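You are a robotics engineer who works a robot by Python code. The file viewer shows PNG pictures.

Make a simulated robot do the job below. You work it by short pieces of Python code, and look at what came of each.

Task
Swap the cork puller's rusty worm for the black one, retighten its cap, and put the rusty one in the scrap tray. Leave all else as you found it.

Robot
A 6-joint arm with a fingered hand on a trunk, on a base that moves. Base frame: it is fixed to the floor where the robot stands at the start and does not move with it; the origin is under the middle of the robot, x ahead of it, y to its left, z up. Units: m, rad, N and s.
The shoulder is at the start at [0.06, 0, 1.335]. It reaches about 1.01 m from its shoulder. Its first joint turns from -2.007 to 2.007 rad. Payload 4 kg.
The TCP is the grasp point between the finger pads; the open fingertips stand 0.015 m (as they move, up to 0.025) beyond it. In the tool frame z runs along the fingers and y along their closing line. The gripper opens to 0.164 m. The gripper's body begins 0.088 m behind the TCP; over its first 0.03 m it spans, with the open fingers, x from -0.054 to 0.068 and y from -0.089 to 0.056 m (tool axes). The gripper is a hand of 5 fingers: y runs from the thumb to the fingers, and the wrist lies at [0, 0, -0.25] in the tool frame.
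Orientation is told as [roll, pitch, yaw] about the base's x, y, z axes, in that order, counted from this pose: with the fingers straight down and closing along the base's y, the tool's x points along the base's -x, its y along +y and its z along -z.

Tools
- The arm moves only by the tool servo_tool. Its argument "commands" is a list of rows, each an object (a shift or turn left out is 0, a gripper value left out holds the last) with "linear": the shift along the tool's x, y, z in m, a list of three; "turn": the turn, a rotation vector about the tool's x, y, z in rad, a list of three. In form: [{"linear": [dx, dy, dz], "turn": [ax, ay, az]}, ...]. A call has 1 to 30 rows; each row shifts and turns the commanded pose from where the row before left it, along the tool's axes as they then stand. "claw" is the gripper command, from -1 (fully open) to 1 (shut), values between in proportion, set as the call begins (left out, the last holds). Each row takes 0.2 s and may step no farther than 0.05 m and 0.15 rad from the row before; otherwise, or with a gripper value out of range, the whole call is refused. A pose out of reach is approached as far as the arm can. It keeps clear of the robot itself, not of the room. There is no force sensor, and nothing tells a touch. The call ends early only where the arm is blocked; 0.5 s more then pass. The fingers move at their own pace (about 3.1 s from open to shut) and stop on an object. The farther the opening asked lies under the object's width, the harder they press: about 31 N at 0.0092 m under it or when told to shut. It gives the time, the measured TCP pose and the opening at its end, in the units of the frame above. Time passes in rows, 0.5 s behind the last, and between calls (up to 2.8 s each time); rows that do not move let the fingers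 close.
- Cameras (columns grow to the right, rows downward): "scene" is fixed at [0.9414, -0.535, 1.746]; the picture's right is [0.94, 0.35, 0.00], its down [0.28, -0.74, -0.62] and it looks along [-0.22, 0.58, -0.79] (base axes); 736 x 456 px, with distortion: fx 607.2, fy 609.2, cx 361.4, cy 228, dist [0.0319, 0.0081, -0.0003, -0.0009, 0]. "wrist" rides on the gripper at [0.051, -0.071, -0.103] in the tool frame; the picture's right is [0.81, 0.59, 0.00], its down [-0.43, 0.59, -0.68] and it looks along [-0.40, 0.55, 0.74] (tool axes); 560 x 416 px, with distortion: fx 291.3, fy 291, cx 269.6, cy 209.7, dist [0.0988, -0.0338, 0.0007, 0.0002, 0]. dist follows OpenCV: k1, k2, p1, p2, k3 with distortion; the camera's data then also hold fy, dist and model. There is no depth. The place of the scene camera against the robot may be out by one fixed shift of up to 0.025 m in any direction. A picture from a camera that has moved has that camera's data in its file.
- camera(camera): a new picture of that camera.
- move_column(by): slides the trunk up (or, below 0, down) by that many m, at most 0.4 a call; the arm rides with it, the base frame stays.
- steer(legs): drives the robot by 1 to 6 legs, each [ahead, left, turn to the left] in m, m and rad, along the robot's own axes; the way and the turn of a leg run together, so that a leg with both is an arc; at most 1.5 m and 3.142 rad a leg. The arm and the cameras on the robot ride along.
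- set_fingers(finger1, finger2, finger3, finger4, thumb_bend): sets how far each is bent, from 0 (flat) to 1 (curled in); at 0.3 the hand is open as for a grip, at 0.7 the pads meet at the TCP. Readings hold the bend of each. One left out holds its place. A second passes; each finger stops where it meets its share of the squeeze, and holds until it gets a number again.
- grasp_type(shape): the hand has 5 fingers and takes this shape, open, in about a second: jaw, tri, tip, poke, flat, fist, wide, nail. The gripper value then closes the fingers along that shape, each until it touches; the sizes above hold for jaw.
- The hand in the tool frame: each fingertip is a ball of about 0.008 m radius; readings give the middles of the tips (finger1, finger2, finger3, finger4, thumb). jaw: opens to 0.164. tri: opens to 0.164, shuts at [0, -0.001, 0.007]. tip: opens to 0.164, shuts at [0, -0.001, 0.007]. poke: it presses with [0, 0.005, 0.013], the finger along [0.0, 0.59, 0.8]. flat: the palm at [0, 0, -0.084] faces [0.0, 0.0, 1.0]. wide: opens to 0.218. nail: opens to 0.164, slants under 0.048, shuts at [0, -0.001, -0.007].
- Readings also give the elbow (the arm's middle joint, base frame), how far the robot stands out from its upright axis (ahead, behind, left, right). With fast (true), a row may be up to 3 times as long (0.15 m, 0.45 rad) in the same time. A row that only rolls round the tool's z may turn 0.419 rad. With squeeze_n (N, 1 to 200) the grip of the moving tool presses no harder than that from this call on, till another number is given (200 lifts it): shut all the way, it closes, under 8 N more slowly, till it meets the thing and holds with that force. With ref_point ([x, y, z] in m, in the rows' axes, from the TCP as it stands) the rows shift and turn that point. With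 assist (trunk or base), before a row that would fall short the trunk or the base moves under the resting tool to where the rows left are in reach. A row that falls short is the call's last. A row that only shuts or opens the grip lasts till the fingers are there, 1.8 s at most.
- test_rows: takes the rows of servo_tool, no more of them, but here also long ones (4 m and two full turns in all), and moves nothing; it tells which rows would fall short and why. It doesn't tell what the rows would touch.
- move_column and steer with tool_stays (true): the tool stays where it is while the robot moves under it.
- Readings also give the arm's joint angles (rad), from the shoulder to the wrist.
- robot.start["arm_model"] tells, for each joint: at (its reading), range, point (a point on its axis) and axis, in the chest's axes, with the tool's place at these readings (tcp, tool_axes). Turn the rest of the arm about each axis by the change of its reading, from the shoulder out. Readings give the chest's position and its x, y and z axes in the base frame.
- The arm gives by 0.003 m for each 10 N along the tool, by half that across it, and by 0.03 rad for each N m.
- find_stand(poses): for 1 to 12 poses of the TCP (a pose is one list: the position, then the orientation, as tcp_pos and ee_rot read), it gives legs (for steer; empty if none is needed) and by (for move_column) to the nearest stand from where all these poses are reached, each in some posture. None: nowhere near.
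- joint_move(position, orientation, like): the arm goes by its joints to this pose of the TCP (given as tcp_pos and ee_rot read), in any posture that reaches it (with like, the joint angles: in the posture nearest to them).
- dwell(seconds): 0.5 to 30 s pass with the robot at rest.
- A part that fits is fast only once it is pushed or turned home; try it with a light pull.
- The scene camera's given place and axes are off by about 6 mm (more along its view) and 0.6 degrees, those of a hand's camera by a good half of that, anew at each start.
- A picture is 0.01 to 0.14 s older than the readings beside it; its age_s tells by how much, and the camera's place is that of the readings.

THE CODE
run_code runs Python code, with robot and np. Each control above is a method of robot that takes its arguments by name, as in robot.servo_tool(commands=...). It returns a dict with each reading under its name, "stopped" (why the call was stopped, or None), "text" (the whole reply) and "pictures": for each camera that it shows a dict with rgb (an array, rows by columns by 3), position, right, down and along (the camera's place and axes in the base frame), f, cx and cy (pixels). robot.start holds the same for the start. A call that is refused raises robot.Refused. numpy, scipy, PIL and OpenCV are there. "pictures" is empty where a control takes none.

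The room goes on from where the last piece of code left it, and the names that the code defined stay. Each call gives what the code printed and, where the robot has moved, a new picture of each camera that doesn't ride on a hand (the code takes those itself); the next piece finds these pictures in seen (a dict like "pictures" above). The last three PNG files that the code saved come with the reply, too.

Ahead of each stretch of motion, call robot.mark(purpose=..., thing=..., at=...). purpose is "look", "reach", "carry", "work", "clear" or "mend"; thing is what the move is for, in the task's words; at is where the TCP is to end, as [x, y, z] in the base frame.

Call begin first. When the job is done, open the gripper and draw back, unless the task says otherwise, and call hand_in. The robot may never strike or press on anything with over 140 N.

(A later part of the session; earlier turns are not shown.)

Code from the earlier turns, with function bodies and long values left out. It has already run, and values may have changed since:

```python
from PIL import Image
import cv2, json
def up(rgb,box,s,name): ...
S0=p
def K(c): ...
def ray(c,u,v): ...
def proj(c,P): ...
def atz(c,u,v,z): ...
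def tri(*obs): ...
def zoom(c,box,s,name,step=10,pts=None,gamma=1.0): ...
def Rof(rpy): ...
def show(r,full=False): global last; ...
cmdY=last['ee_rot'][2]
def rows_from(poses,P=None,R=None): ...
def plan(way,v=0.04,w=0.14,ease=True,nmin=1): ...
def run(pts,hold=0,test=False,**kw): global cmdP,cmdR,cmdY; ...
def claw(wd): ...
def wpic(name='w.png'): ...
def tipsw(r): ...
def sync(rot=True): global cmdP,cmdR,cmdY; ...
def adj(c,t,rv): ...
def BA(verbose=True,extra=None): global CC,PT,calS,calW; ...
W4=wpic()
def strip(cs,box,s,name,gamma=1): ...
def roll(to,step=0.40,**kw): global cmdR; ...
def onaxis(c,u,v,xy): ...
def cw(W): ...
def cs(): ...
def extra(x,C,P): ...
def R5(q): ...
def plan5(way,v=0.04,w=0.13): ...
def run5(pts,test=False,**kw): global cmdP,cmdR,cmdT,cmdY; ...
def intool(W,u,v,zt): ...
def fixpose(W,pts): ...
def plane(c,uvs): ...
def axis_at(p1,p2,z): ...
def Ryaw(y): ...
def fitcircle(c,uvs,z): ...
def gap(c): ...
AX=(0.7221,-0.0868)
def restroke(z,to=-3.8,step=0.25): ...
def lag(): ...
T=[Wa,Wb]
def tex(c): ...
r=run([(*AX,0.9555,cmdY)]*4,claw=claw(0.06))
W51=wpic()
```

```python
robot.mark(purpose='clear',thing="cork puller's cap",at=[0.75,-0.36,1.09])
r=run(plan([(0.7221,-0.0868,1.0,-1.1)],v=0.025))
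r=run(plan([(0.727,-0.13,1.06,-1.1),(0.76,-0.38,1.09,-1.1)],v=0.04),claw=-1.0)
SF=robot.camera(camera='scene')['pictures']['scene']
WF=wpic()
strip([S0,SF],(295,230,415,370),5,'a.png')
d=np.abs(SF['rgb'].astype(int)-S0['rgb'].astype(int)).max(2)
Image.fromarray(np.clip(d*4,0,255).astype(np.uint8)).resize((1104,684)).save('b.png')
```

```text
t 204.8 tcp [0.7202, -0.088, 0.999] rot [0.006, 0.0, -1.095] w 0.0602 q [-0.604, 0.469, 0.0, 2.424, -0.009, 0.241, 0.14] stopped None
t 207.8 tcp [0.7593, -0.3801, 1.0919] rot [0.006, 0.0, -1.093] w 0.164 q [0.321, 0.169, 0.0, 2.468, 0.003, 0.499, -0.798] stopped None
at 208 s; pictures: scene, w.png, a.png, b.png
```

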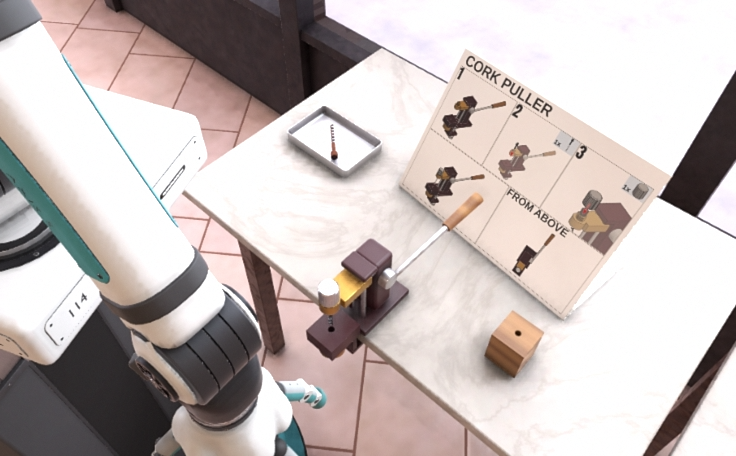

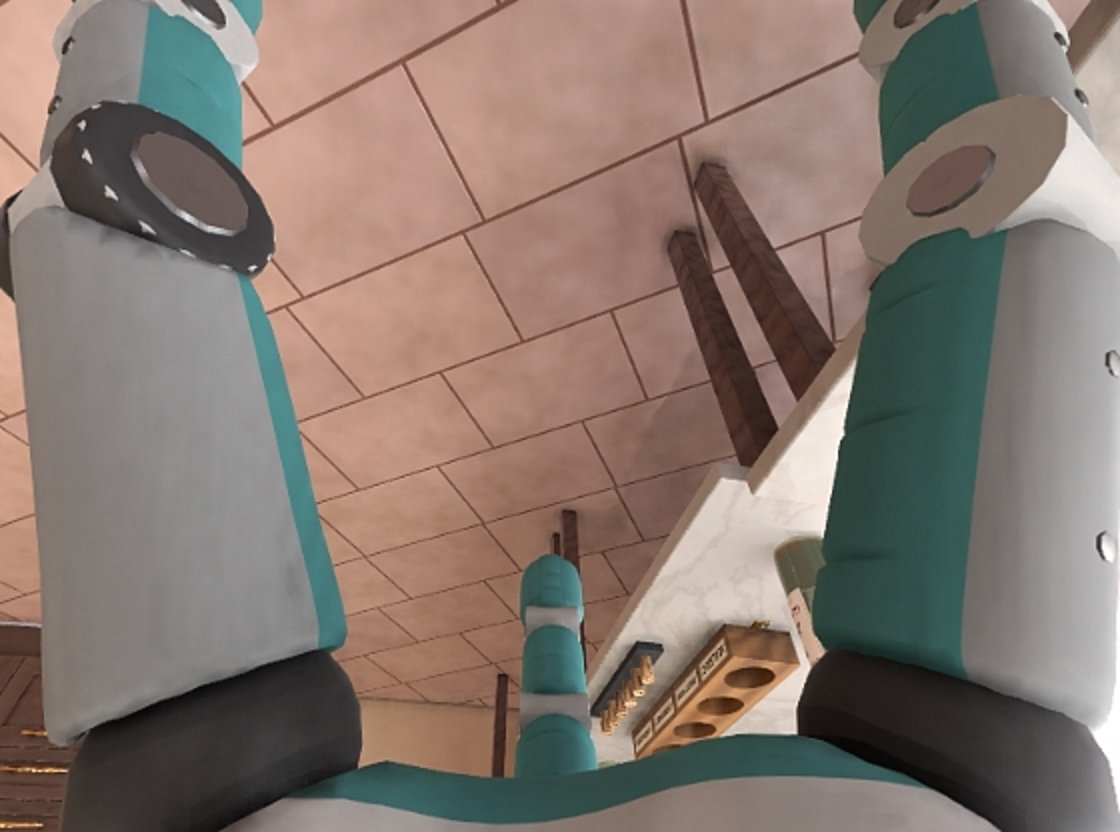

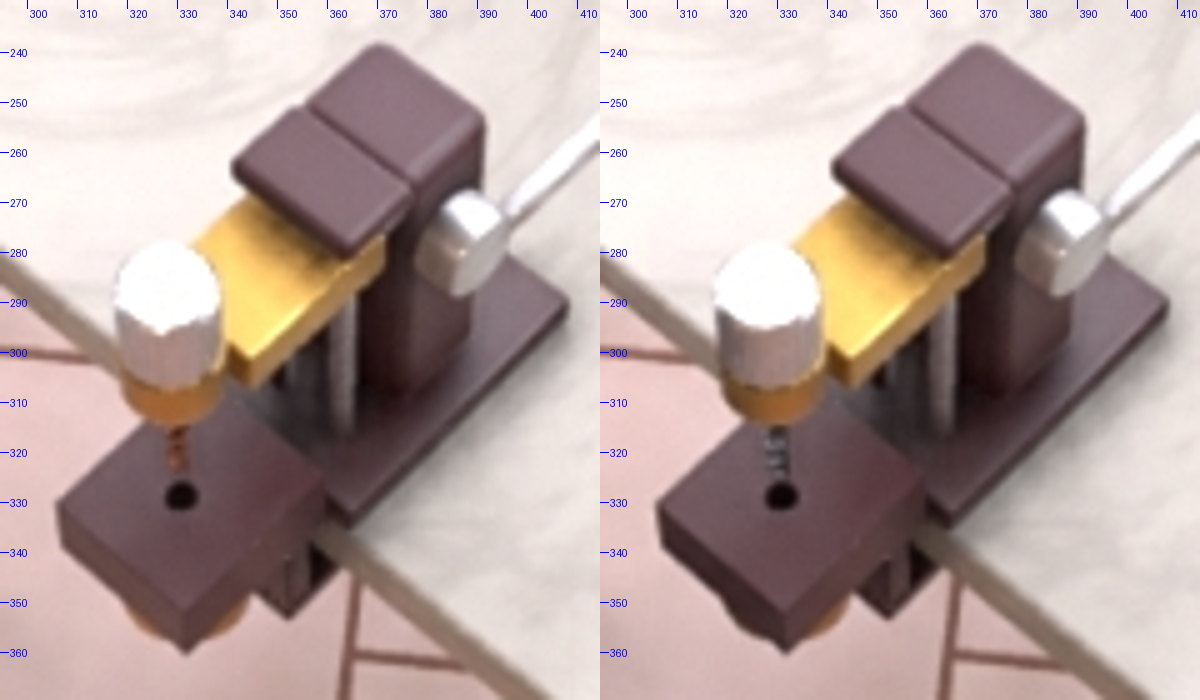

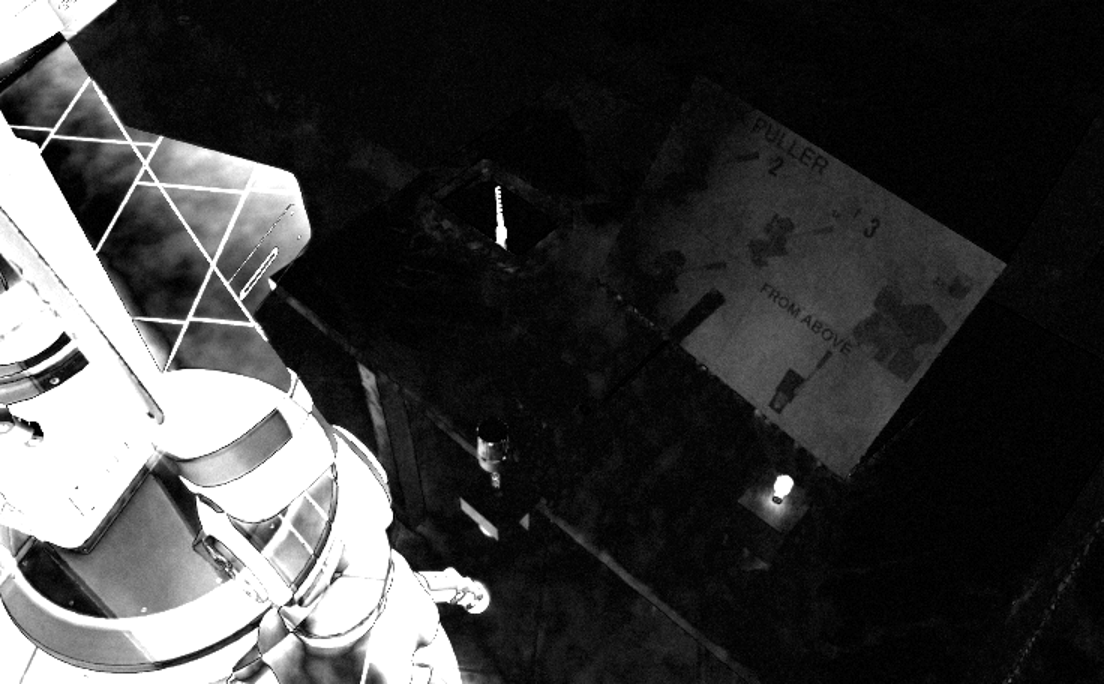

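Request:
hand_in()

```text
Handed in.
```

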